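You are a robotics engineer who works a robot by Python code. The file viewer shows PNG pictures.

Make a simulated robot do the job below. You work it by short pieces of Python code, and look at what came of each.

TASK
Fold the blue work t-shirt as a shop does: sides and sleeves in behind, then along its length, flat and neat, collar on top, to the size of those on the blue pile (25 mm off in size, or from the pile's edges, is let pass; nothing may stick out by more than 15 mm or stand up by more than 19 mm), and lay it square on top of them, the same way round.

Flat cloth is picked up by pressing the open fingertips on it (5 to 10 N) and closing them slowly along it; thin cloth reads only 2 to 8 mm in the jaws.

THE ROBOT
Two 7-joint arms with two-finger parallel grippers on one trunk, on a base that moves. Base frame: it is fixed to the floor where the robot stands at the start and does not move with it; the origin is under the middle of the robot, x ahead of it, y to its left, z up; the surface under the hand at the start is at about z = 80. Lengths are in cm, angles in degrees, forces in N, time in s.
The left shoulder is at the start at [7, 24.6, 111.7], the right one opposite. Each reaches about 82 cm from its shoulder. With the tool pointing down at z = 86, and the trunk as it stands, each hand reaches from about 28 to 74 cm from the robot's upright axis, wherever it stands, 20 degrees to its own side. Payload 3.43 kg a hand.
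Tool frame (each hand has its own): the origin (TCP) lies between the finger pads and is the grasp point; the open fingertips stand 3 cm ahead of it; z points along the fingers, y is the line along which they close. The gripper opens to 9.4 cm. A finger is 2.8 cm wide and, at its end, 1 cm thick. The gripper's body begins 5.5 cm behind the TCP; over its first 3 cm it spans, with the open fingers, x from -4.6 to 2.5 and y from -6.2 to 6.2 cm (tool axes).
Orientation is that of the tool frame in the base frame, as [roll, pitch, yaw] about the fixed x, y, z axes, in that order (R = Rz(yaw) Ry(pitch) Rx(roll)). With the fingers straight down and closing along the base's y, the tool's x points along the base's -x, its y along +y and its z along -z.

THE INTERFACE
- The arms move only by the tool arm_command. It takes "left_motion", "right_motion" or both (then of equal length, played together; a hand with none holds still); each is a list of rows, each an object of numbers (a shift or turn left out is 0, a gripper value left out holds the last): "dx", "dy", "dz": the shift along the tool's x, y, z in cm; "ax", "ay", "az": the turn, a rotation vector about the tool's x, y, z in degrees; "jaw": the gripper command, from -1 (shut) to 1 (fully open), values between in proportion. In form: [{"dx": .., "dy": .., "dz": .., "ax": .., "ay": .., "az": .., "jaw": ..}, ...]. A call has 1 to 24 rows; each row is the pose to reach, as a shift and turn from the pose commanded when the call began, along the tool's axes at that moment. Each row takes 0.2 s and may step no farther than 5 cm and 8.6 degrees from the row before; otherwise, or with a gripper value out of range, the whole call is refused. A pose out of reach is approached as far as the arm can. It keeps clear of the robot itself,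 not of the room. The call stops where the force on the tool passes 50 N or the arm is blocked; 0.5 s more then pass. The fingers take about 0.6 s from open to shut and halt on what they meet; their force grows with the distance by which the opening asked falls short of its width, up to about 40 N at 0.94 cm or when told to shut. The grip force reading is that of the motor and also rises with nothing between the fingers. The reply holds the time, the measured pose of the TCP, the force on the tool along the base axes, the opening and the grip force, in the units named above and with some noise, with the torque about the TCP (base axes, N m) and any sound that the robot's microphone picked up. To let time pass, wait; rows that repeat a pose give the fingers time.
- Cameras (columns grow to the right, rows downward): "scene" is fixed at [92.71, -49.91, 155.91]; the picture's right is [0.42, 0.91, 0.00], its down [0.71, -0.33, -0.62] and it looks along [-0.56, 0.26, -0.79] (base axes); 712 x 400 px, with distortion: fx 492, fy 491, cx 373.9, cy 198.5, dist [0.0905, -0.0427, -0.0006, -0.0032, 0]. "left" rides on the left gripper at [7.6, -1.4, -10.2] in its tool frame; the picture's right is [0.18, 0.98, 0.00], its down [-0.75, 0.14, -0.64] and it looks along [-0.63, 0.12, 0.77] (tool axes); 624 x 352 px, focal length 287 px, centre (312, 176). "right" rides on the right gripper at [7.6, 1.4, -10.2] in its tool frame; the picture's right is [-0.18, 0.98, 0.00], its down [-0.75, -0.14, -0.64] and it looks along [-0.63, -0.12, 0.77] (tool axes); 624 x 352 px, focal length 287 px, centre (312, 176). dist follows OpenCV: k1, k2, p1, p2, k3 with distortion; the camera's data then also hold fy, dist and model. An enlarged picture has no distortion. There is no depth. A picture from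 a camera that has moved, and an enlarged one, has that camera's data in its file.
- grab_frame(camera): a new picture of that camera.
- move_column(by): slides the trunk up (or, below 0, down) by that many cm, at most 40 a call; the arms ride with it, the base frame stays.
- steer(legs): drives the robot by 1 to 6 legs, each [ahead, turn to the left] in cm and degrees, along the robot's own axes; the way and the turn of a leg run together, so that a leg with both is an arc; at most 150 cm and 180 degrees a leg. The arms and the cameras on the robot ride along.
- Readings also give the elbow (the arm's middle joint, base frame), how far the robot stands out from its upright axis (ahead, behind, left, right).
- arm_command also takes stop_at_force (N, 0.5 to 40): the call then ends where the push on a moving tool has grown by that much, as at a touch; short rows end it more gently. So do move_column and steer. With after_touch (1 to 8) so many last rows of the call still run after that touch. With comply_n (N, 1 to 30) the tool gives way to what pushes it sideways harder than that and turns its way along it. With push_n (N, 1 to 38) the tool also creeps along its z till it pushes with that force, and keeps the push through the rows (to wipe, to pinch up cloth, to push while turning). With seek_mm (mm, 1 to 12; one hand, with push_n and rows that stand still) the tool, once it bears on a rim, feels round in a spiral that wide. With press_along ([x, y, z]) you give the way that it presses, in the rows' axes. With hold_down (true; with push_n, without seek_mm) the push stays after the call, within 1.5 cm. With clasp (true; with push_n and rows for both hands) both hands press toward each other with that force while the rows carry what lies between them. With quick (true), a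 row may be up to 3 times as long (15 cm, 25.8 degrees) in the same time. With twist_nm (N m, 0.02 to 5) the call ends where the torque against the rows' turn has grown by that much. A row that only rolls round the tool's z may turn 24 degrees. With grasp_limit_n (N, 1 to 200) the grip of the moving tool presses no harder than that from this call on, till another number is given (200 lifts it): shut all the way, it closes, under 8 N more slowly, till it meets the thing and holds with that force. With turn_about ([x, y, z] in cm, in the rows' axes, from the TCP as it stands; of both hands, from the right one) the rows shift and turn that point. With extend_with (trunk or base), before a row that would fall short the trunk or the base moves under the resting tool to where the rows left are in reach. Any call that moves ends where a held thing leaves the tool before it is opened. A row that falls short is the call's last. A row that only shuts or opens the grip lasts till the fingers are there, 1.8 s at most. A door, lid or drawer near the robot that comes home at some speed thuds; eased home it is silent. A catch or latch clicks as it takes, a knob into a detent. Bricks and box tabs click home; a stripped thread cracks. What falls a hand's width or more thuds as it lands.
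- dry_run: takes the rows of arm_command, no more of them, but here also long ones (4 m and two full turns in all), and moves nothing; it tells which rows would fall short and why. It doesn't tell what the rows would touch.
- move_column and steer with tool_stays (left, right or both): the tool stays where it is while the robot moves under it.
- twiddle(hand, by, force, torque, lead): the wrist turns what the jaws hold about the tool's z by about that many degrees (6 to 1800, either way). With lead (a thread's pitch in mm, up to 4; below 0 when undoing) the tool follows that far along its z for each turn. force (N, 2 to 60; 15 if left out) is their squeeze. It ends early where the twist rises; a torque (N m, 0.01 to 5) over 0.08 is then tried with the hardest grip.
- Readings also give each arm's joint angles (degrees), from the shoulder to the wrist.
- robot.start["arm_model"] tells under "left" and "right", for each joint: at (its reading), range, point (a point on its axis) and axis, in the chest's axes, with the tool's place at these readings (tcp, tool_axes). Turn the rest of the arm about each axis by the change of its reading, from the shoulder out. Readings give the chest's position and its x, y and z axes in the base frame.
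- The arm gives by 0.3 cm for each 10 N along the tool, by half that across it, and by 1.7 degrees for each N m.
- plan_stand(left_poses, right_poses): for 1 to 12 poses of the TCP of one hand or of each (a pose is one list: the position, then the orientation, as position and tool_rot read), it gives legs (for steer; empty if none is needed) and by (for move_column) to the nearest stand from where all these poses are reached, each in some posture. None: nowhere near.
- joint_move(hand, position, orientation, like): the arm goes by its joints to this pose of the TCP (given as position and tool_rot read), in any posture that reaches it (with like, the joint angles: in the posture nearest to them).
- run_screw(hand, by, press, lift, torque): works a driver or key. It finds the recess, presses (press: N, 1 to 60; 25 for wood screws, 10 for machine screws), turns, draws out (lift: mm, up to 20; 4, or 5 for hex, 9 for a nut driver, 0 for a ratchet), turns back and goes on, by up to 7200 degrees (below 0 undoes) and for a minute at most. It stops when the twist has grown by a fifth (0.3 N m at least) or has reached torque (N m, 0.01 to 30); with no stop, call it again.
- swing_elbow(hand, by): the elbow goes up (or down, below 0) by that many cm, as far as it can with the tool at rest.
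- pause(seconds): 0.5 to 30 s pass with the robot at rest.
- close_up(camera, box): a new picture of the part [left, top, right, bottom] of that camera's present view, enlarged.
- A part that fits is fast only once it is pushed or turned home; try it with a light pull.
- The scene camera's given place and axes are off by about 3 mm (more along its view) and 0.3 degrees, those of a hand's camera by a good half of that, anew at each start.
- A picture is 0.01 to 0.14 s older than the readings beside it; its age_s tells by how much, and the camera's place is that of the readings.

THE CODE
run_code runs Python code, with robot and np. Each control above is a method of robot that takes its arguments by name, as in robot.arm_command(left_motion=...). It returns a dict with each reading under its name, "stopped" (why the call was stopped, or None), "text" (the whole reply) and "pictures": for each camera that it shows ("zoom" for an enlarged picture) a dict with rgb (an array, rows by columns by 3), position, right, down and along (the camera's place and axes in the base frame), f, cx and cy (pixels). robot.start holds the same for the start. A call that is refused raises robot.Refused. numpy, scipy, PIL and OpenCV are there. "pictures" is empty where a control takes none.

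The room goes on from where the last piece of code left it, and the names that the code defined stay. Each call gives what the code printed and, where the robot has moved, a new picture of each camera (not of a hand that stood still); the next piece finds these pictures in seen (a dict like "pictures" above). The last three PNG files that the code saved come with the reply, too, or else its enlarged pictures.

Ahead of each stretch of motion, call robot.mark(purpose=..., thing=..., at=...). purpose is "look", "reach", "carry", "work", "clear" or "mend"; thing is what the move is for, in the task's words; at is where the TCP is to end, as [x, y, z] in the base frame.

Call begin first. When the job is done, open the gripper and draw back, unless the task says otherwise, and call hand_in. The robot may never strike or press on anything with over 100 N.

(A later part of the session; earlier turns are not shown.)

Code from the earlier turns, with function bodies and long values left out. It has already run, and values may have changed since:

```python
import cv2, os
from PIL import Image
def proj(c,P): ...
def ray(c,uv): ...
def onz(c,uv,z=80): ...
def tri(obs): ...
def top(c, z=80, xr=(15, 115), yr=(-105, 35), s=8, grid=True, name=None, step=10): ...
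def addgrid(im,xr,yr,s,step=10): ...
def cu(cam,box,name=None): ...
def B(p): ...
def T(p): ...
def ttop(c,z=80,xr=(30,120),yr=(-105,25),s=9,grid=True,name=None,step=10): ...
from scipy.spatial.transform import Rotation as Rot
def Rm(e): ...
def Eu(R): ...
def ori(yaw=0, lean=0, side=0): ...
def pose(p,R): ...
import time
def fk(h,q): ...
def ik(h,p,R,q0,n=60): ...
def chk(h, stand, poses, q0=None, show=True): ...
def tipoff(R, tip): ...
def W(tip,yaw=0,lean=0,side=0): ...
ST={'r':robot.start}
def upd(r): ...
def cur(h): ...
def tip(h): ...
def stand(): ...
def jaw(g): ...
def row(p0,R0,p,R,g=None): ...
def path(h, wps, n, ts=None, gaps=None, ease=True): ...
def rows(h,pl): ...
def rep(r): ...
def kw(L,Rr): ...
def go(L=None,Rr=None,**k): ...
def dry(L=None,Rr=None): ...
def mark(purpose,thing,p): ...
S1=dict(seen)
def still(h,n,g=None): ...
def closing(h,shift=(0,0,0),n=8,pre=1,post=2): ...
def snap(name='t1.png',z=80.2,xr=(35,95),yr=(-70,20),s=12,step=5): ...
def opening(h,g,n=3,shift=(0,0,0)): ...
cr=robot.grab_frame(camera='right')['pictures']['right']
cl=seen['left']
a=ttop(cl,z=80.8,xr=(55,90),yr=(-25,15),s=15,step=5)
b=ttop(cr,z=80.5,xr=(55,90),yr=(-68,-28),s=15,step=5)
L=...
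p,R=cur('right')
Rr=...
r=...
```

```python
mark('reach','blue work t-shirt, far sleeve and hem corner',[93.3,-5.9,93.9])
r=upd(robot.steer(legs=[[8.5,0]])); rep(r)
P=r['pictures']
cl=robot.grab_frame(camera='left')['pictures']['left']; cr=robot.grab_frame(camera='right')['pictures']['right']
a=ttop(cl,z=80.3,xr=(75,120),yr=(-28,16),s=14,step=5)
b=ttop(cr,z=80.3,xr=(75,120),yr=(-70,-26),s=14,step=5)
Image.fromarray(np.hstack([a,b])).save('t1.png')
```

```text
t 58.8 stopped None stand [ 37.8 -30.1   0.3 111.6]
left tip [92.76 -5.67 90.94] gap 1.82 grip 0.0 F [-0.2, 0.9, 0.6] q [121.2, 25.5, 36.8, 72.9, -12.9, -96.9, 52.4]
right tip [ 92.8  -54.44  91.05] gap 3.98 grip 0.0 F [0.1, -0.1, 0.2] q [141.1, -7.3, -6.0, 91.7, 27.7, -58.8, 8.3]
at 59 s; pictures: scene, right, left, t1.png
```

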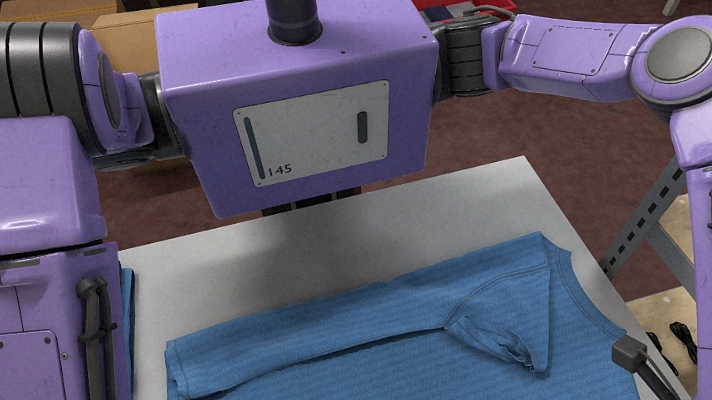

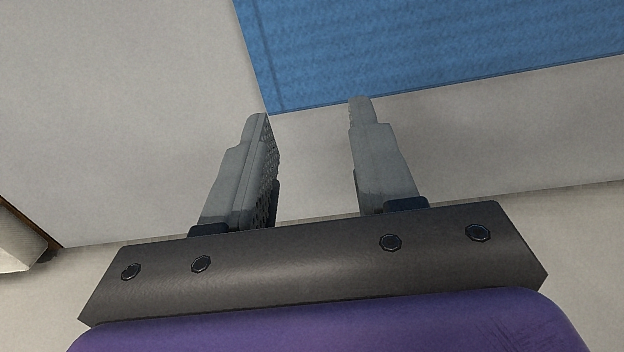

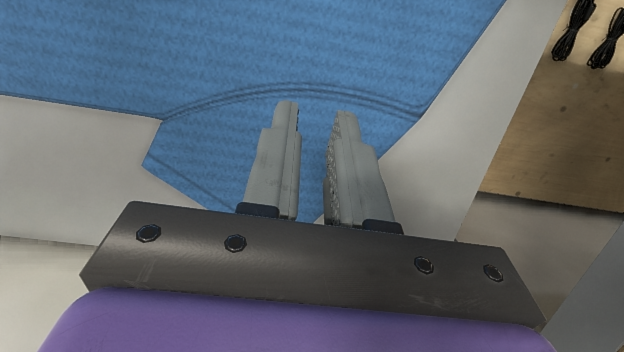

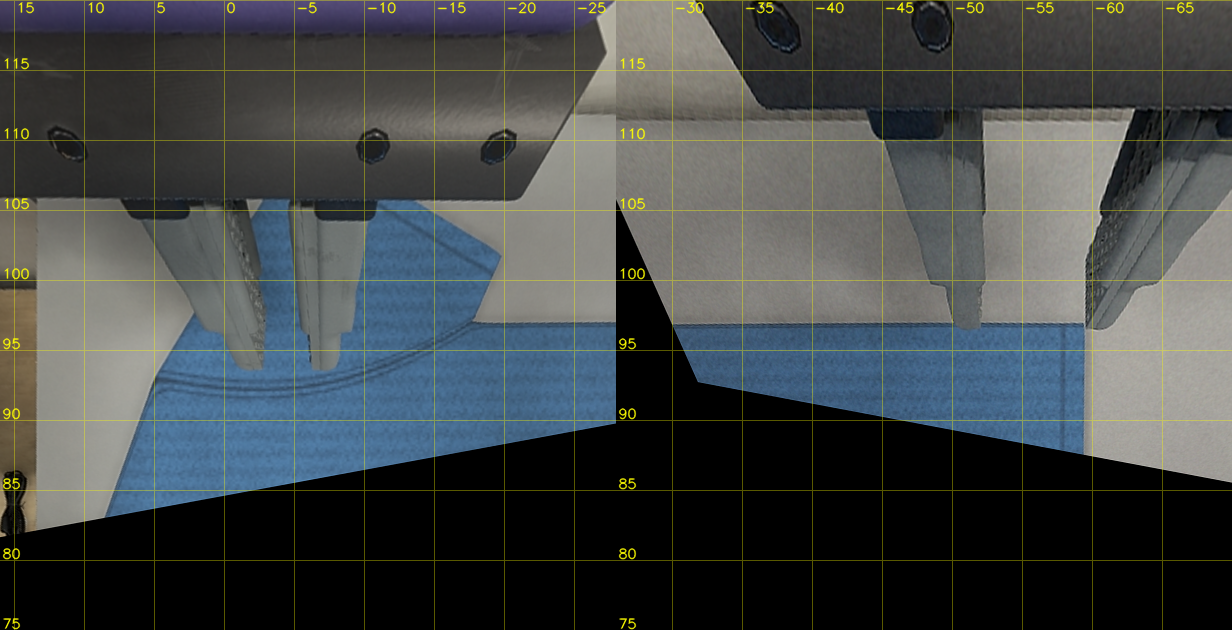

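```python
L=path('left',[W([102,-6.2,85.5],-72,0),W([104,-6.3,80.5],-90,0)],15,ts=[3,4],gaps=[4,4])
Rr=path('right',[W([94.2,-57.3,85.5],72,0),W([94.3,-57.7,80.5],90,0)],15,ts=[3,4],gaps=[4,4])
r=dry(L,Rr)
if 'every row' in r['text']:
    mark('reach','blue work t-shirt, far sleeve and hem corner',[104,-6.3,83.5])
    r=go(L,Rr)
```

```text
DRY every row is in reach
t 62.5 stopped None stand [ 37.7 -30.1   0.3 111.6]
left tip [103.9   -6.28  80.59] gap 3.82 grip 0.1 F [-0.5, -0.2, 0.1] q [93.6, 19.8, 58.5, 44.9, -40.6, -84.9, -45.6]
right tip [ 94.17 -57.76  80.62] gap 3.98 grip 0.0 F [0.3, 0.0, 0.2] q [125.1, 13.0, 7.4, 84.8, -7.3, -48.9, -68.3]
left joints allow a turn about the tool's z of: [130.0, -240.0] | right joints allow a turn about the tool's z of: [250.0, -140.0]
at 62 s; pictures: scene, right, left
```

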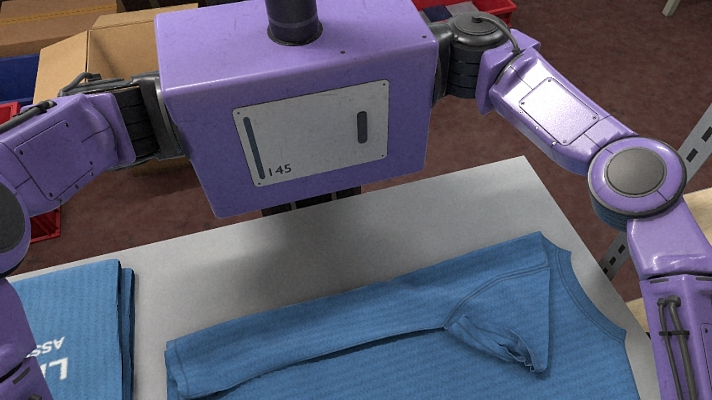

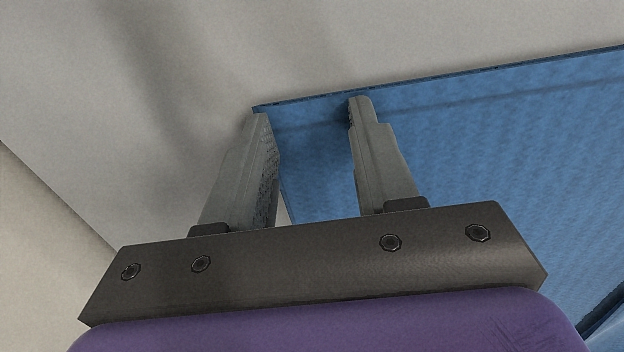

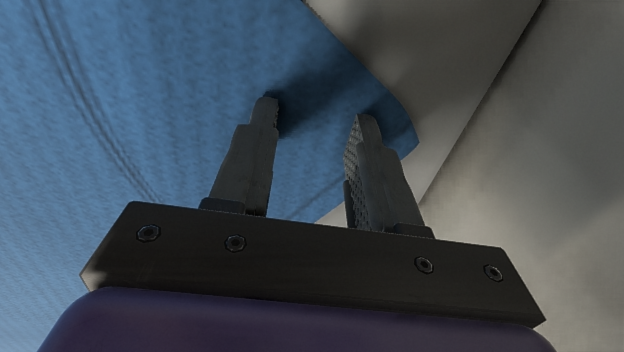

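```python
mark('reach','blue work t-shirt, far sleeve and hem corner',[102.2,-6.3,83.3])
r=go(closing('left',(-1.7,0,0),n=7,pre=5,post=1),closing('right',(-1.7,0,0),n=7,pre=5,post=1),push_n=7)
```

```text
t 65.6 stopped None stand [ 37.6 -30.1   0.3 111.6]
left tip [102.26  -6.32  80.34] gap 0.31 grip 40.4 F [1.8, -0.5, 6.9] q [96.2, 23.4, 56.5, 53.7, -42.6, -81.6, -42.7]
right tip [ 92.57 -57.67  80.24] gap 0.42 grip 39.0 F [2.5, -0.6, 6.8] q [126.8, 13.0, 6.5, 89.1, -8.7, -45.6, -68.4]
left joints allow a turn about the tool's z of: [130.0, -240.0] | right joints allow a turn about the tool's z of: [230.0, -140.0]
at 66 s; pictures: scene, right, left
```

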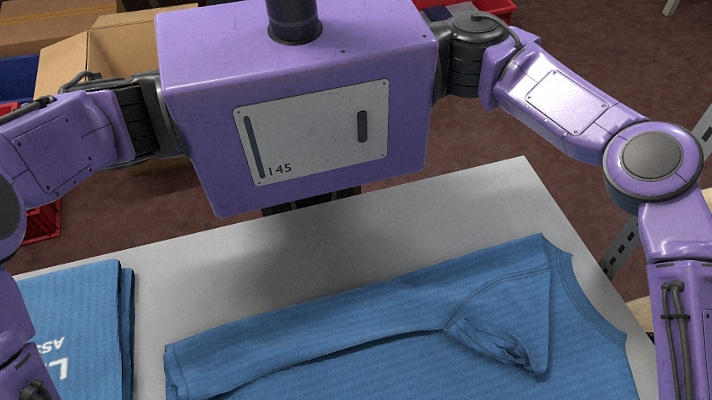

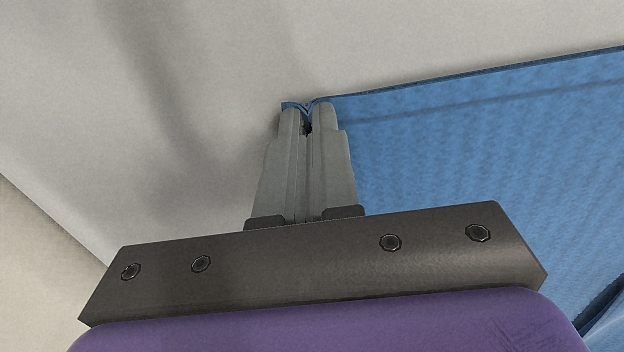

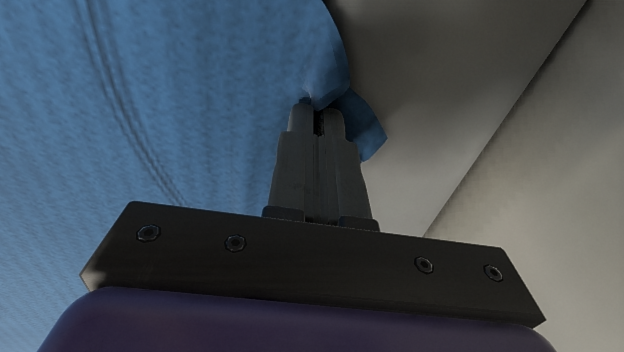

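```python
L=path('left',[W([101.3,-6.3,84.5],-90,2),W([97.5,-6.3,89.5],-90,8),W([92,-6.3,92.8],-90,15)],8,ts=[1,2,3])
Rr=path('right',[W([92.3,-57.7,81.7],90,3),W([91.8,-57.7,83],90,9),W([91.2,-57.7,84],90,15)],8,ts=[1,2,3])
r=dry(L,Rr)
if 'every row' in r['text']:
    mark('work','blue work t-shirt, far side and sleeve',[83.2,-6.3,95.7])
    r=go(L,Rr)
    for k in ('left','right'): Image.fromarray(robot.grab_frame(camera=k)['pictures'][k]['rgb']).save(f'z_{k}.png')
```

```text
DRY every row is in reach
t 67.2 stopped stopped in row 7 (left hand): the arm was blocked (forearm on something outside); the commanded pose is now the measured one stand [ 37.8 -30.3   0.3 111.7]
left tip [98.71 -6.53 87.73] gap 0.31 grip 40.3 F [-0.6, 0.4, -0.2] q [111.5, 35.6, 53.9, 79.7, -49.1, -78.3, -32.6]
right tip [ 91.9  -57.74  82.36] gap 0.42 grip 38.6 F [1.1, 0.0, -0.3] q [134.7, 12.1, 3.8, 99.7, -13.5, -33.8, -68.8]
left joints allow a turn about the tool's z of: [150.0, -260.0] | right joints allow a turn about the tool's z of: [200.0, -140.0] | the left forearm leant on something, up to 44 N | stops so far: 1 | stopped in row 7 (left hand): the arm was blocked (forearm on something outside); the commanded pose is now the measured one
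at 68 s; pictures: scene, right, left, z_left.png, z_right.png
```

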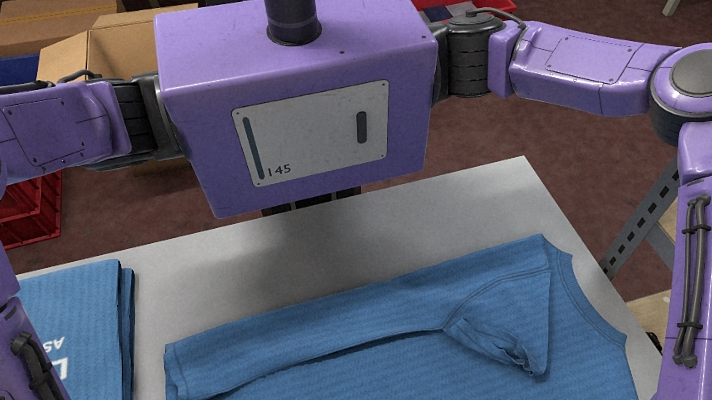

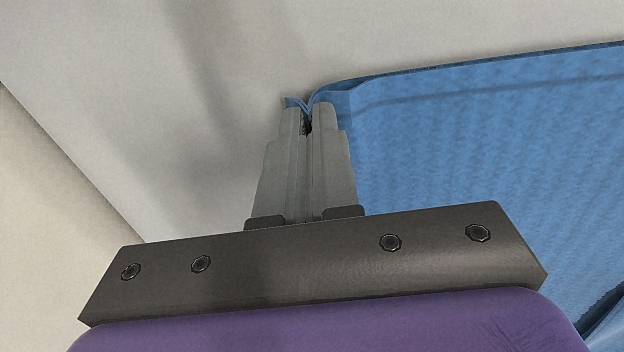

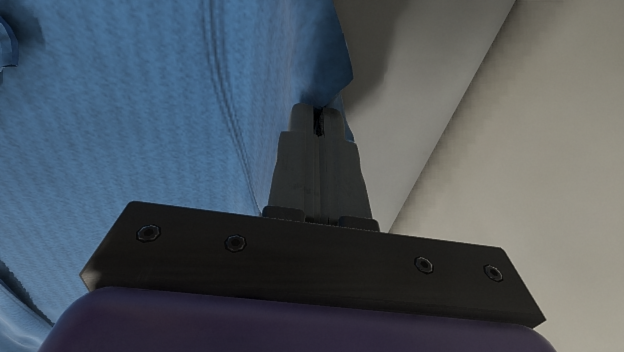

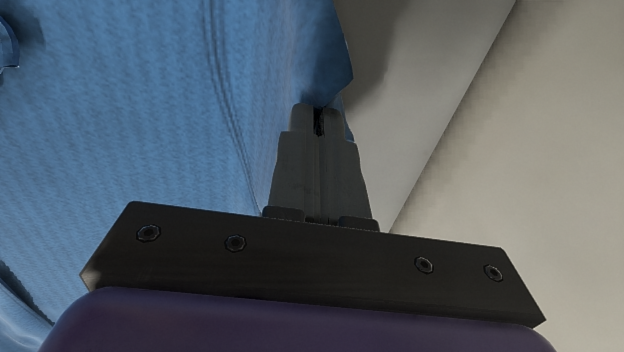

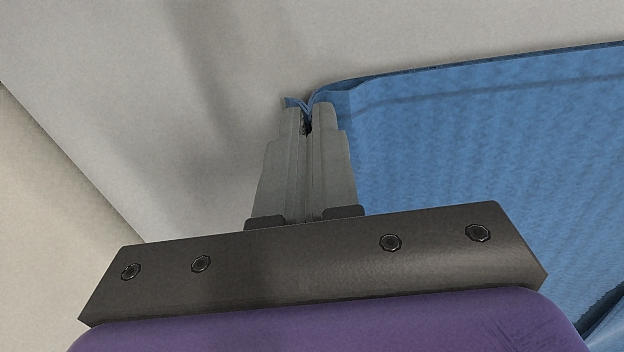

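```python
r=ST['r']; print('elbow',T(r['left_elbow']),T(r['right_elbow']))
def joints(h,q=None):
    r=ST['r']; q=r[h+'_joint angles'] if q is None else q
    P,Q,pts,axs=fk(h,q); A=np.array(r['chest axes']).T
    return T(pts@A.T+np.array(r['chest position']))
print(joints('left'))
print(sorted(os.listdir('pics'))[-12:], len(os.listdir('pics')))
c=cu('scene',[592,30,712,300],'z1')
Image.fromarray(cv2.resize(S1['left']['rgb'][100:352,450:624],None,fx=3,fy=3,interpolation=cv2.INTER_CUBIC)).save('z2.png')
print(T(S1['left']['position']))
```

```text
elbow [ 68.33   9.58 119.2 ] [ 67.05 -60.46 129.5 ]
[[ 44.64 -12.5  111.7 ]
 [ 44.6   -5.58 111.71]
 [ 51.15  -0.49 114.3 ]
 [ 68.37   9.46 119.23]
 [ 78.58   5.75 116.9 ]
 [ 96.35  -6.47 109.67]
 [ 96.94  -6.49 104.2 ]]
['119_scene.json', '119_scene.png', '122_left.json', '122_left.png', '123_right.json', '123_right.png', '124_left.json', '124_left.png', '124_right.json', '124_right.png', '124_scene.json', '124_scene.png'] 244
[ 39.04 -35.55 120.27]
at 68 s; pictures: z1.png, z2.png
```

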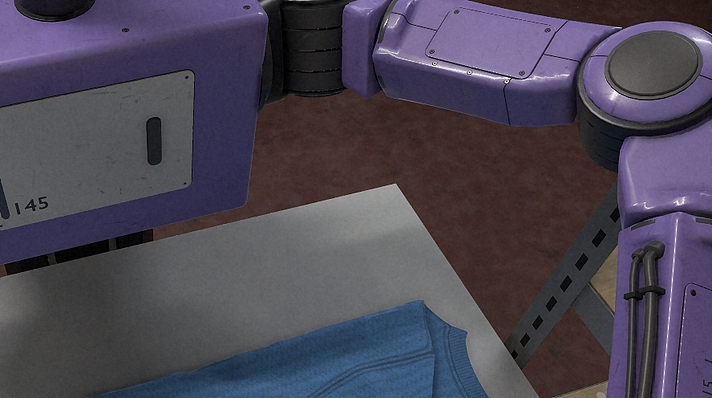

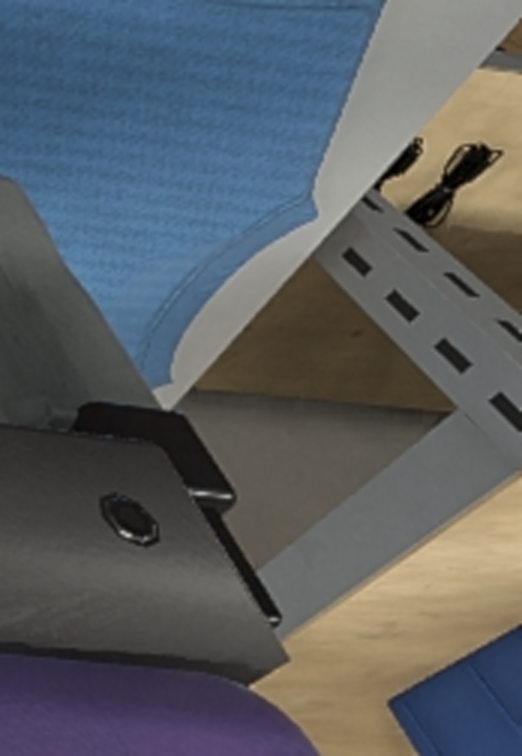

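```python
mark('mend','left elbow clear of the shelf post',cur('left')[0])
r=upd(robot.swing_elbow(hand='left',by=8)); rep(r); print('elbow',T(r['left_elbow']))
if T(r['left_elbow'])[1]<6:
    mark('work','blue work t-shirt, far side and sleeve',cur('left')[0])
    r=upd(robot.steer(legs=[[-8,0]],tool_stays='both')); rep(r); print('elbow',T(r['left_elbow']))
```

```text
t 69.2 stopped None stand [ 37.7 -30.1   0.3 111.6]
left tip [98.7  -6.48 87.75] gap 0.31 grip 40.3 F [-0.3, -0.3, -0.2] q [127.9, 15.7, 19.8, 79.8, -18.3, -57.4, -54.6]
right tip [ 91.89 -57.66  82.35] gap 0.42 grip 38.8 F [0.1, -0.8, 0.2] q [134.6, 12.2, 3.9, 99.5, -13.5, -34.1, -68.8]
the left forearm leant on something, up to 9 N | stops so far: 1
elbow [ 68.44   1.52 126.7 ]
t 71.7 stopped None stand [ 29.8 -30.2   0.3 111.6]
left tip [98.73 -6.5  87.69] gap 0.31 grip 39.8 F [-0.8, -0.2, -0.1] q [110.5, 9.9, 25.2, 46.4, -9.5, -74.1, -58.1]
right tip [ 91.99 -57.65  82.36] gap 0.42 grip 39.2 F [0.3, -1.3, -0.4] q [122.5, 12.2, 9.0, 76.1, -8.3, -47.8, -68.4]
stops so far: 1
elbow [ 64.44  -1.66 119.2 ]
at 72 s; pictures: scene
```

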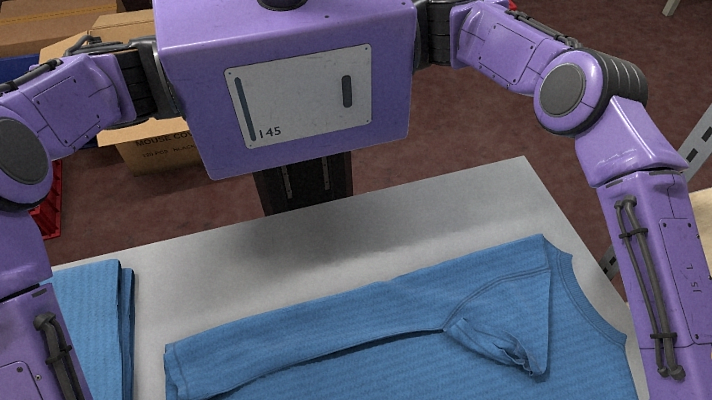

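```python
L=path('left',[W([93.5,-6.4,91.8],-90,9),W([86.5,-6.3,93.6],-90,14)],5,ts=[1,2])
Rr=path('right',[W([90,-57.7,84.3],90,14),W([87,-57.7,85.2],90,22)],5,ts=[1,2])
r=dry(L,Rr)
if 'every row' in r['text']:
    mark('work','blue work t-shirt, far side and sleeve',[85.8,-6.3,96.5])
    r=go(L,Rr); print('elbow',T(r['left_elbow']))
```

```text
DRY every row is in reach
t 73.6 stopped None stand [ 29.8 -30.2   0.3 111.6]
left tip [86.47 -6.29 93.57] gap 0.31 grip 39.9 F [-0.1, -0.4, -0.4] q [146.4, 17.6, 14.7, 100.3, -24.3, -46.5, -51.4]
right tip [ 87.01 -57.74  85.22] gap 0.39 grip 38.6 F [0.8, -0.4, 0.6] q [140.1, 9.4, 0.7, 106.2, -20.2, -14.8, -70.6]
left joints allow a turn about the tool's z of: [150.0, -180.0] | right joints allow a turn about the tool's z of: [240.0, -150.0] | stops so far: 1
elbow [ 54.35   2.7  133.21]
at 74 s; pictures: scene, right, left
```

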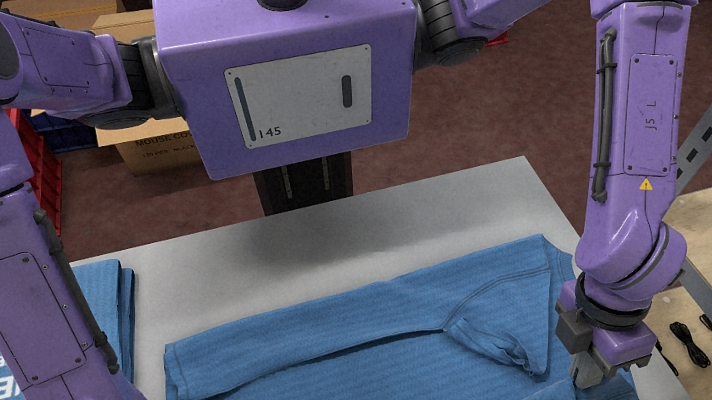

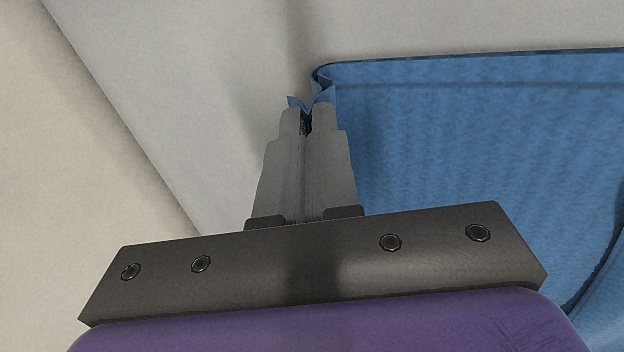

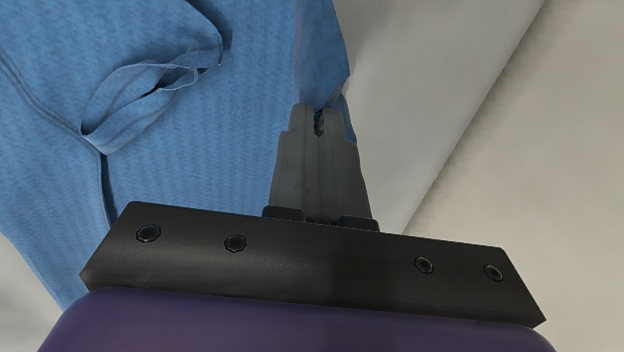

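```python
rep(ST['r'])
L=path('left',[W([79.5,-6.3,90.8],-90,19),W([74.5,-6.3,84],-90,24)],7,ts=[1,2])
Rr=path('right',[W([84.6,-57.7,84.4],90,26),W([83,-57.7,82.6],90,30)],7,ts=[1,2])
r=dry(L,Rr)
def hands(name='t1.png',zl=80.6,zr=80.6,xl=(55,100),yl=(-30,15),xr=(55,100),yr=(-68,-23),s=14):
    cl=robot.grab_frame(camera='left')['pictures']['left']; cr=robot.grab_frame(camera='right')['pictures']['right']
    Image.fromarray(np.hstack([ttop(cl,z=zl,xr=xl,yr=yl,s=s,step=5),ttop(cr,z=zr,xr=xr,yr=yr,s=s,step=5)])).save(name); return cl,cr
if 'every row' in r['text']:
    mark('work','blue work t-shirt, far side and sleeve',[73.3,-6.3,86.7])
    r=go(L,Rr); print('elbow',T(r['left_elbow'])); cl,cr=hands(); c=snap('t2.png')
```

```text
t 73.6 stopped None stand [ 29.8 -30.2   0.3 111.6]
left tip [86.47 -6.29 93.57] gap 0.31 grip 39.9 F [-0.1, -0.4, -0.4] q [146.4, 17.6, 14.7, 100.3, -24.3, -46.5, -51.4]
right tip [ 87.01 -57.74  85.22] gap 0.39 grip 38.6 F [0.8, -0.4, 0.6] q [140.1, 9.4, 0.7, 106.2, -20.2, -14.8, -70.6]
left joints allow a turn about the tool's z of: [150.0, -180.0] | right joints allow a turn about the tool's z of: [240.0, -150.0] | stops so far: 1
DRY every row is in reach
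t 76.5 stopped None stand [ 29.7 -30.2   0.3 111.6]
left tip [74.46 -6.24 84.05] gap 0.31 grip 40.4 F [-0.2, -1.3, 0.3] q [150.9, -10.6, -0.8, 134.7, -42.8, 12.5, -46.2]
right tip [ 82.95 -57.65  82.63] gap 0.39 grip 38.6 F [0.6, -1.1, 1.7] q [140.3, 1.2, -4.8, 120.0, -25.0, 11.9, -73.9]
left joints allow a turn about the tool's z of: [30.0, -360.0] | right joints allow a turn about the tool's z of: [360.0, -90.0] | stops so far: 1
elbow [ 53.08 -10.71 135.  ]
at 77 s; pictures: scene, right, left, t1.png, t2.png
```

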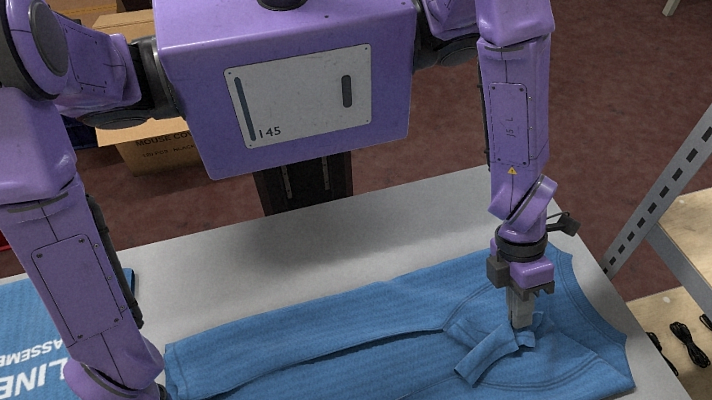

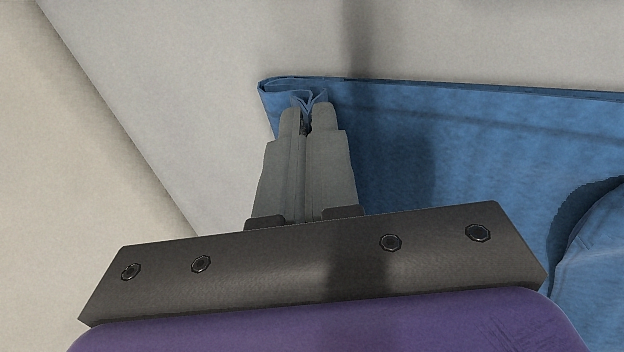

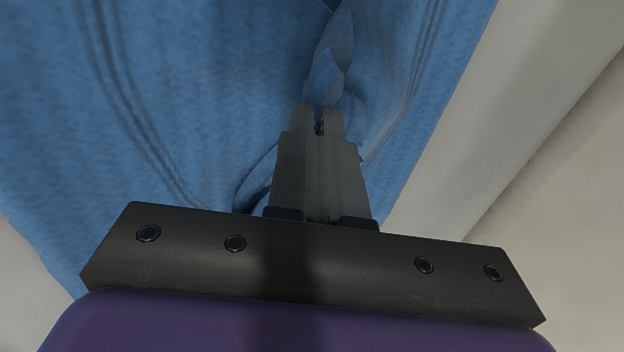

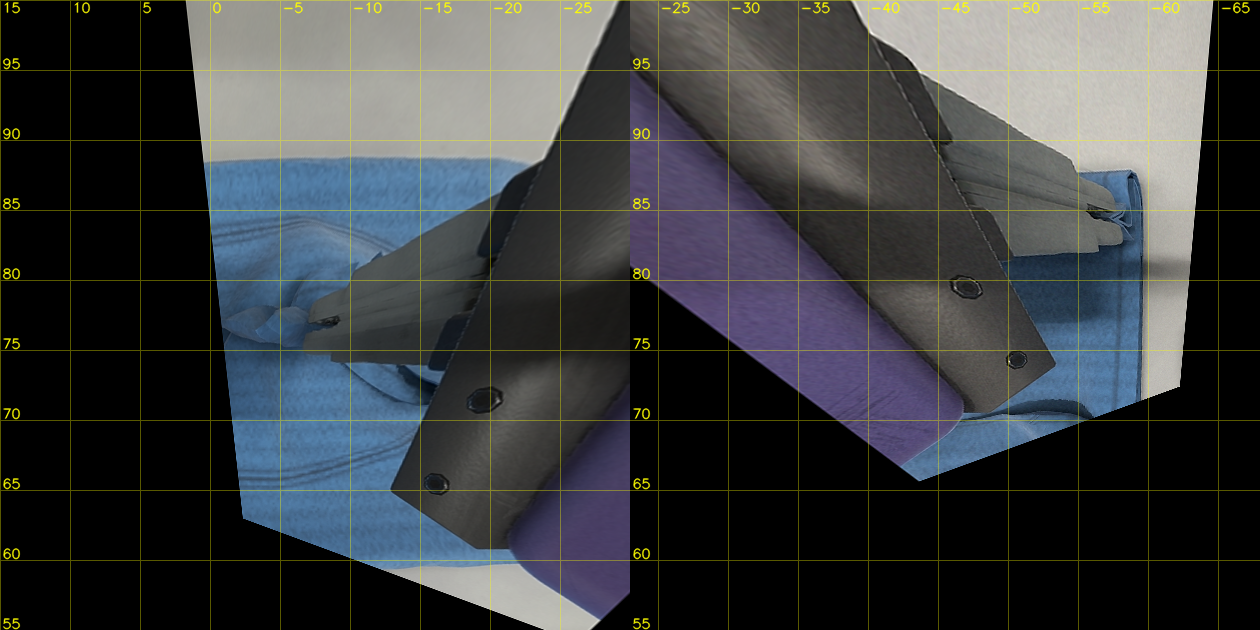

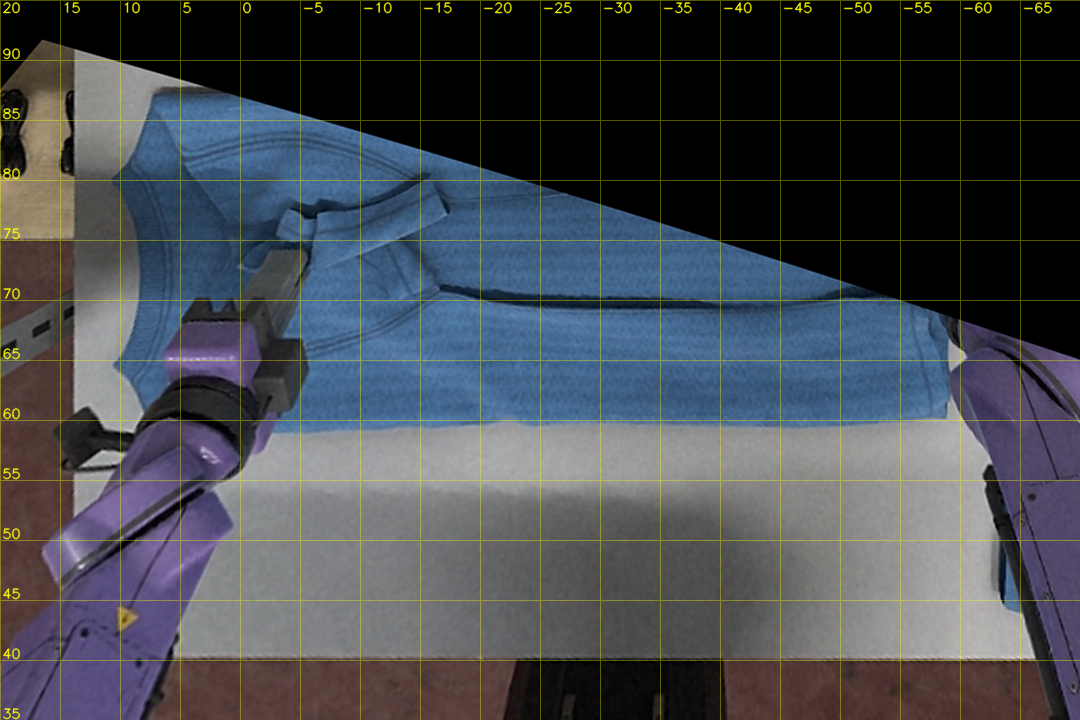

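```python
def seq(h,items):
    return [(tipoff(ori(*o),t),ori(*o),g) for t,o,g in items]
L=seq('left',[([73.8,-6.3,83.2],(-90,24,0),0),([73.4,-6.3,82.9],(-90,24,0),1.5),([73.2,-6.3,83.0],(-90,24,0),3),([73.0,-6.3,83.8],(-90,23,0),4),([73,-6.3,85.8],(-90,20,0),4),([74.5,-6.3,88],(-90,15,0),4),([77,-6.3,89.5],(-90,9,0),4),([79,-6.3,90],(-90,5,0),4)])
Rr=seq('right',[([82.7,-57.7,82.3],(90,30,0),0),([82.4,-57.7,82.3],(90,30,0),1.5),([82.1,-57.7,82.5],(90,30,0),3),([81.6,-57.7,83.4],(90,28,0),4),([81.4,-57.7,85.2],(90,24,0),4),([82,-57.7,87],(90,18,0),4),([83,-57.7,88],(90,12,0),4),([84,-57.7,88.5],(90,8,0),4)])
r=dry(L,Rr)
if 'every row' in r['text']:
    mark('clear','blue work t-shirt, far side and sleeve',[78.7,-6.3,93])
    r=go(L,Rr); print('elbow',T(r['left_elbow'])); cl,cr=hands(); c=cu('scene',[420,270,640,400],'z1')
```

```text
DRY every row is in reach
t 79.2 stopped None stand [ 29.8 -30.2   0.3 111.6]
left tip [79.   -6.37 90.  ] gap 4.03 grip 0.1 F [-0.4, -0.1, -0.8] q [148.2, 20.5, 14.0, 110.7, -25.6, -48.6, -47.8]
right tip [ 83.95 -57.69  88.52] gap 4.03 grip 0.1 F [0.4, 0.0, 0.0] q [143.9, 14.2, 4.6, 102.2, -12.7, -41.0, -66.3]
left joints allow a turn about the tool's z of: [160.0, -180.0] | right joints allow a turn about the tool's z of: [170.0, -140.0] | stops so far: 1
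elbow [ 53.45   4.08 133.4 ]
at 79 s; pictures: scene, right, left, t1.png, z1.png
```

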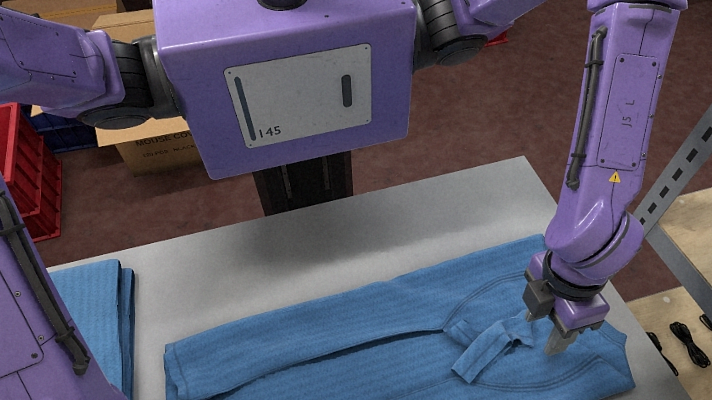

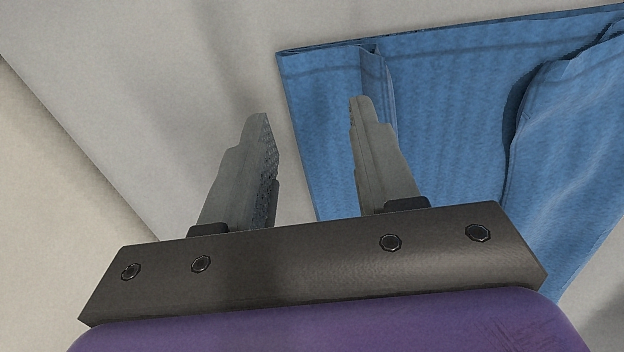

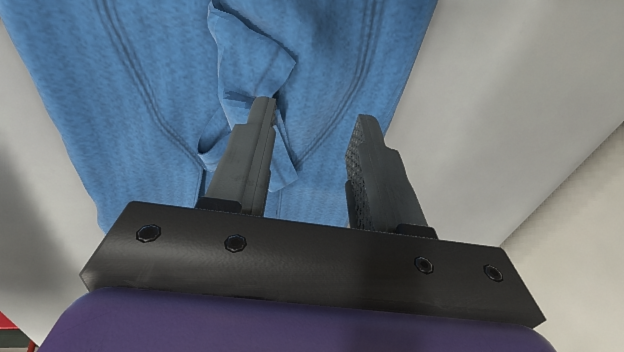

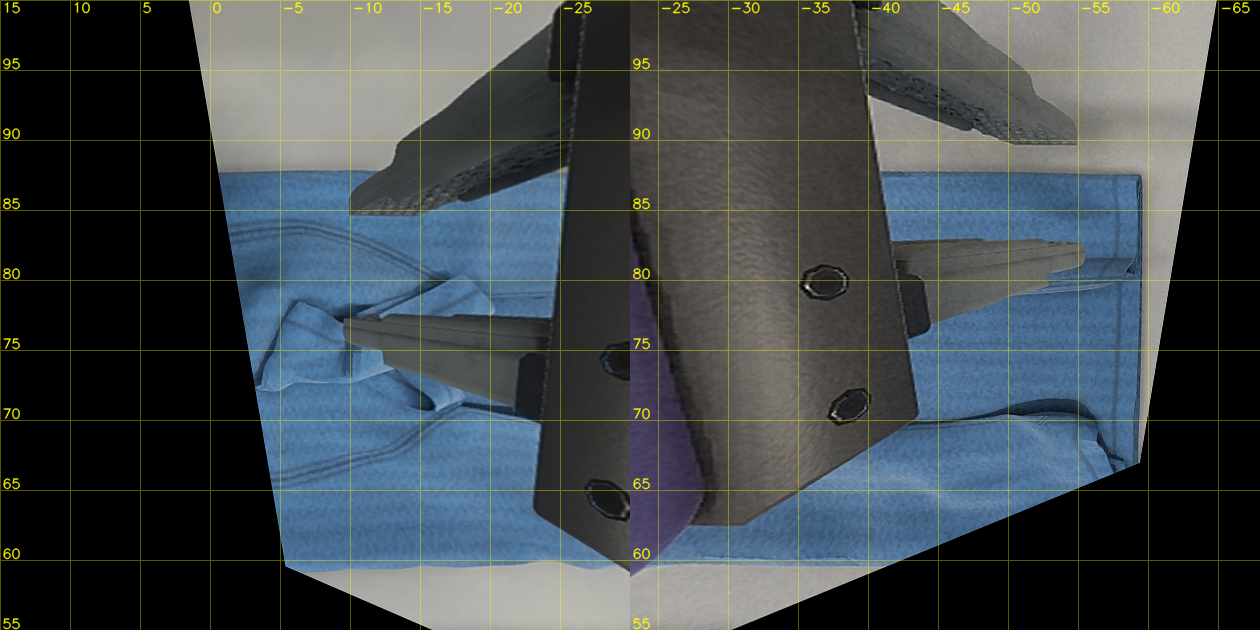

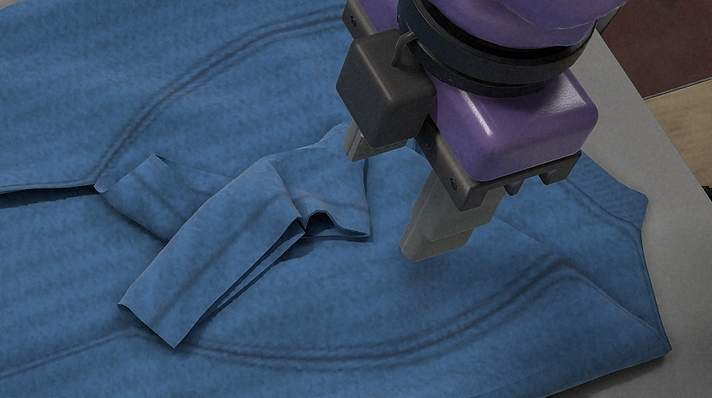

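```python
zs=c
zl=cu('left',[150,0,430,200],'z1')
zr=cu('right',[260,10,460,150],'z2')
def up(cz,c0,uv):  # pixel of the full picture -> pixel of the enlarged one
    return proj(cz,c0['position']+ray(c0,uv)[0]*20)
for n,a,b in [('tip',(297,62),(369,236)),('lower corner',(297,178),(175,348)),('lower fold',(272,192),(118,304)),('apex',(218,98),(265,157)),('near cuff corner',(198,152),(155,153))]:
    p,e=tri([(cl,a),(zs,b)]); print(n,T(p),e)
c=cu('scene',[155,325,275,400],'z3')
```

```text
tip [78.45 -5.4  83.17] [array([ 1.1, -0.4]), array([-1.2, -1.2])]
lower corner [ 80.28 -16.54  82.26] [array([ 2.1, -0.6]), array([-2.9, -3.7])]
lower fold [ 77.86 -18.37  82.66] [array([-0.1,  0. ]), array([0.2, 0.2])]
apex [73.28 -8.61 83.59] [array([ 1.4, -0.2]), array([-1. , -1.8])]
near cuff corner [ 71.45 -13.77  83.36] [array([ 0.1, -0. ]), array([ 0. , -0.1])]
at 79 s; pictures: z1.png, z2.png, z3.png
```

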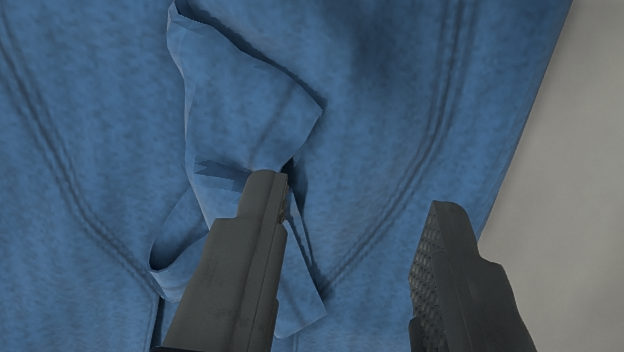

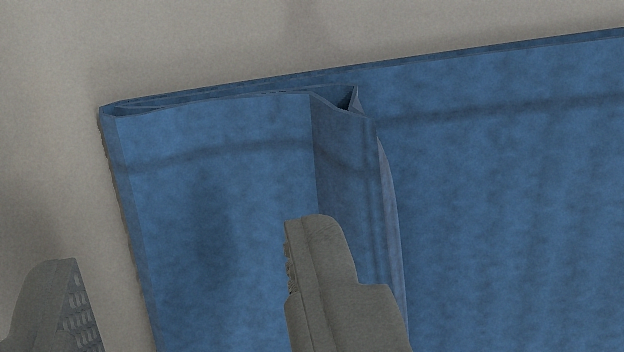

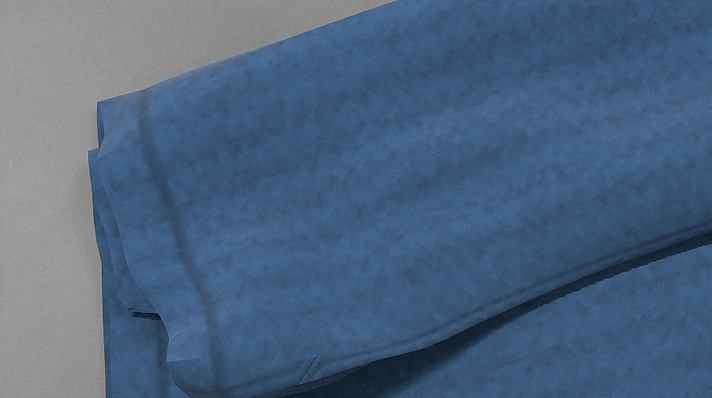

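```python
o=(-90,0,0)
L=seq('left',[([77.8,-6,87.2],(-90,3,0),4.6),([76.3,-5.8,84.2],o,5),([76,-5.8,81.3],o,5),([76,-5.8,81.2],o,5),([76,-5.8,81.2],o,5),
 ([76,-6,84.3],o,5),([75.5,-9.5,84.6],o,3.6),([75.3,-9.7,81.3],o,3.6),([75.3,-9.7,81.15],o,3.6),([75.3,-9.7,81.15],o,3.6),
 ([75.3,-10,84.3],o,3.6),([74.1,-13.8,84.8],o,3.6),([74,-14.1,81.1],o,3.6),([74,-14.1,80.9],o,3.6),([74,-14.1,80.9],o,3.6),([74,-14.3,84.3],o,3.6),([73,-17,87.5],o,3.6),([71.5,-21,89.5],o,3.6)])
Rr=seq('right',[([84.2,-57.4,86.5],(90,8,0),2.8),([84.2,-57,84.5],(90,8,0),1.6),([84,-56.8,82.6],(90,8,0),0.6),([83.6,-56.8,81.5],(90,8,0),0.6),([82.6,-56.8,81.25],(90,8,0),0.6),([81.6,-56.8,81.2],(90,8,0),0.6),([80.6,-56.8,81.1],(90,7,0),0.6),([79.6,-56.8,81.0],(90,5,0),0.6),([78.8,-56.8,80.9],(90,3,0),0.6),([78.3,-56.8,80.75],(90,0,0),0.6),([78.3,-56.8,80.7],(90,0,0),0.6),([78.3,-56.8,82.5],(90,0,0),0.6),([78.6,-56.8,85],(85,0,0),1.5),([79.2,-56.8,87],(77,0,0),2.5),([80,-56.8,88],(69,0,0),3.5),([80.8,-56.8,88.5],(61,0,0),4.5),([81.5,-56.8,88.5],(53,0,0),4.5),([82,-56.8,88.5],(45,0,0),4.5)])
print(len(L),len(Rr))
r=dry(L,Rr)
if 'every row' in r['text']:
    mark('work','blue work t-shirt, cuffs and hem corner',[74,-14.1,83.9])
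    r=go(L,Rr); print('elbow',T(r['left_elbow'])); cl,cr=hands(); zs=cu('scene',[420,270,640,400],'z1')
```

```text
18 18
DRY every row is in reach
t 83.5 stopped None stand [ 29.8 -30.1   0.3 111.5]
left tip [ 71.52 -20.89  89.4 ] gap 3.64 grip 0.0 F [-0.5, 0.3, 0.3] q [148.7, 4.1, 29.7, 116.4, -16.3, -47.7, -31.1]
right tip [ 82.08 -56.78  88.49] gap 4.5 grip 0.2 F [-0.8, -0.6, -0.3] q [142.3, 4.5, -0.3, 98.5, 8.7, -51.5, -30.5]
left joints allow a turn about the tool's z of: [220.0, -100.0] | right joints allow a turn about the tool's z of: [110.0, -190.0] | stops so far: 1
elbow [ 53.86  -4.74 135.  ]
at 83 s; pictures: scene, right, left, t1.png, z1.png
```

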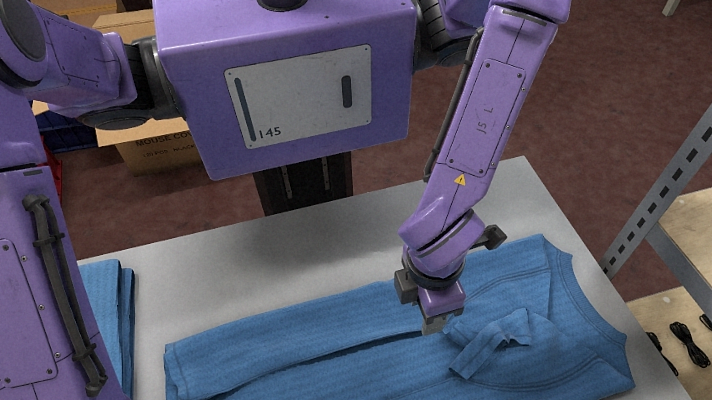

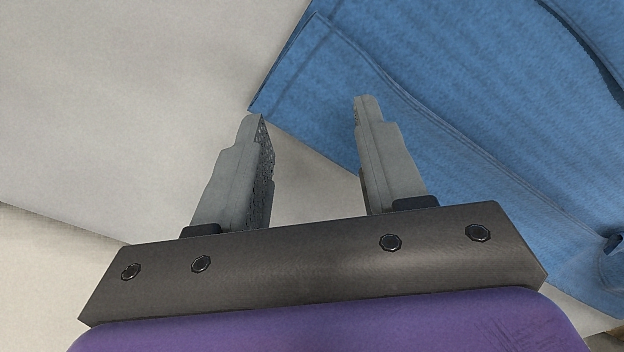

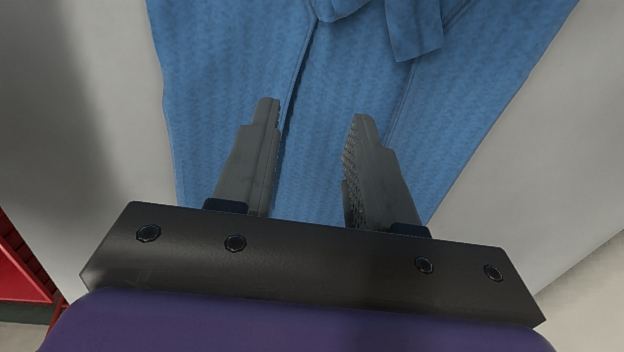

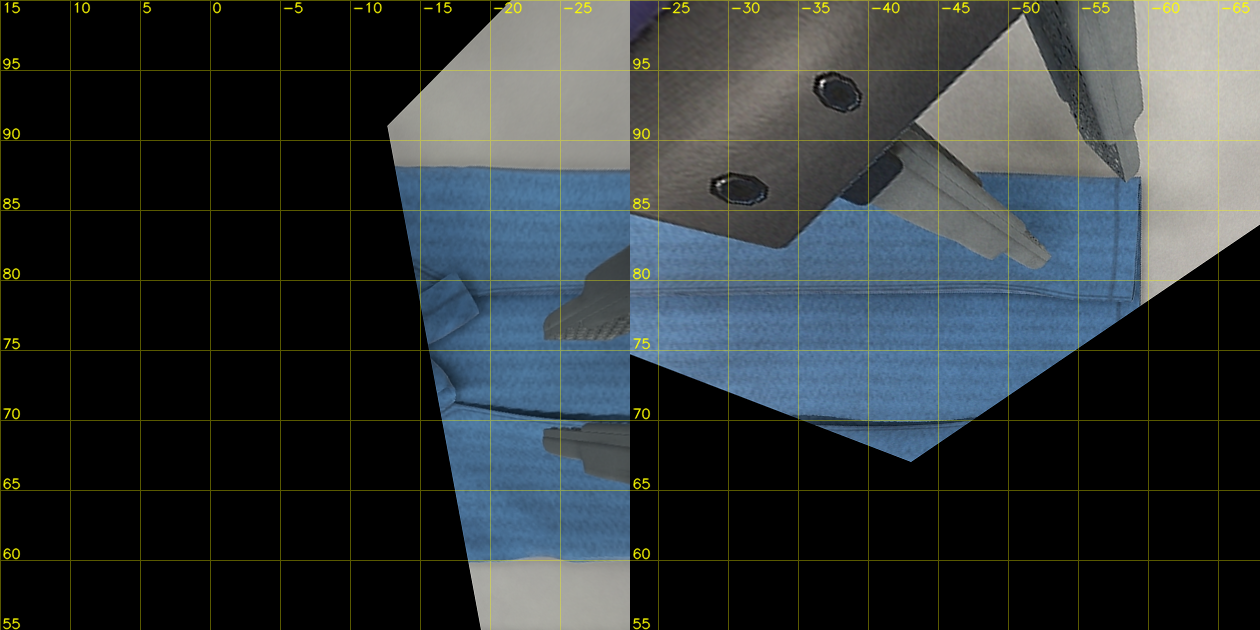

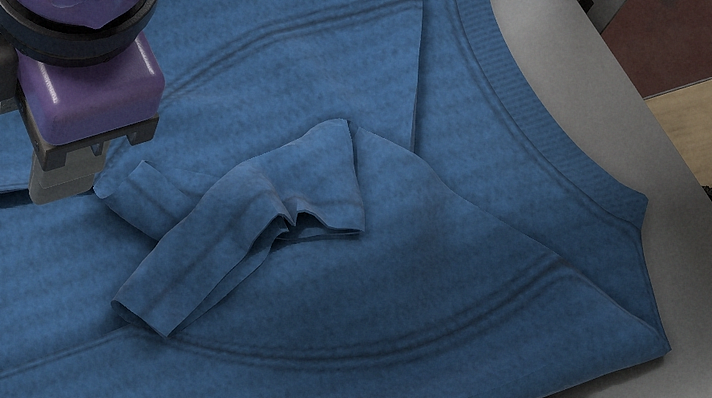

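```python
L=path('left',[W([65,-46,88.5],-25,0),W([62.9,-54.6,84],-3,0),W([62.8,-55.1,80.8],0,0)],15,ts=[8,11,13],gaps=[4.6,5,5])
Rr=path('right',[W([84.4,-55.8,86.5],8,0),W([84.6,-55.5,83.5],0,0),W([84.6,-55.5,80.8],0,0)],15,ts=[8,11,13],gaps=[5,5,5])
r=dry(L,Rr)
```

```text
DRY left hand would fall short: row 12, 13, 14, 15 (row 12: joint 2 at its end (1 is at the shoulder); short by 2.2 cm and 6.0 degrees; no clear posture reaches the last pose from here; it does with the tool turned by [-15.0, 2.0, 0.0] degrees about the base axes; with extend_with the robot looks for a place from which the rows are in reach)
at 83 s; pictures: scene
```

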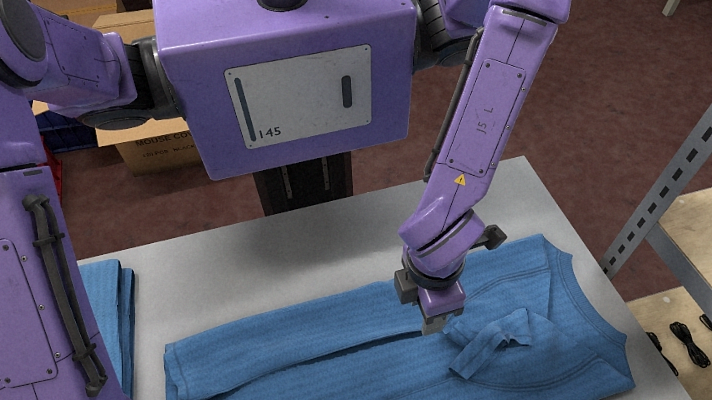

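```python
def virt(st,pl):
    s0=stand(); dh=Rot.from_euler('z',s0[2]-st[2],degrees=True).as_matrix()
    return [(dh@(np.asarray(x[0])-np.array([st[0],st[1],st[3]]))+np.array([s0[0],s0[1],s0[3]]),dh@x[1],None) for x in pl]
def dry_at(st,Lp,Rp):
    r=robot.dry_run(**kw(virt(st,Lp),virt(st,Rp))); t=r['text']
    return 'ok' if 'every row' in t else t[:170].replace('\n',' ')
t0=time.time()
for hd in (-30,-20,-10):
    st=(29.8,-30.1,hd,111.6)
    print('K1 swapped',hd,dry_at(st,[W([62.8,-55.1,80.5],0,0)],[W([84.6,-55.5,80.5],0,0)]))
    print('K1 plain  ',hd,dry_at(st,[W([84.6,-55.5,80.5],0,0)],[W([62.8,-55.1,80.5],0,0)]))
for hd in (20,30,40,50):
    st=(29.8,-30.1,hd,111.6)
    print('K3 swapped',hd,dry_at(st,[W([62.8,3,83],0,0)],[W([84.6,3,83],0,0)]))
    print('K3 plain  ',hd,dry_at(st,[W([84.6,3,83],0,0)],[W([62.8,3,83],0,0)]))
print(time.time()-t0)
```

```text
K1 swapped -30 ok
K1 plain   -30 ok
K1 swapped -20 ok
K1 plain   -20 ok
K1 swapped -10 ok
K1 plain   -10 left hand would fall short: row 1 (row 1: joint 2 at its end (1 is at the shoulder); short by 4.0 cm and 13.0 degrees; no clear posture reaches the last pose from here; i
K3 swapped 20 right hand would fall short: row 1 (row 1: joint 2 at its end (1 is at the shoulder); short by 6.3 cm and 10.0 degrees; no clear posture reaches the last pose from here; 
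K3 plain   20 ok
K3 swapped 30 ok
K3 plain   30 left hand would fall short: row 1 (row 1: the arm would meet the other arm; short by 2.5 cm and 6.0 degrees; another posture of the arm reaches the last pose; with extend
K3 swapped 40 ok
K3 plain   40 left hand would fall short: row 1 (row 1: the arm would meet the other arm; short by 5.0 cm and 9.0 degrees; no clear posture reaches the last pose from here; it does wit
K3 swapped 50 ok
K3 plain   50 left hand would fall short: row 1 (row 1: the arm would meet the robot's body; short by 17.6 cm and 20.0 degrees; no clear posture reaches the last pose from here; it doe
3.1445655822753906
at 83 s; pictures: scene
```

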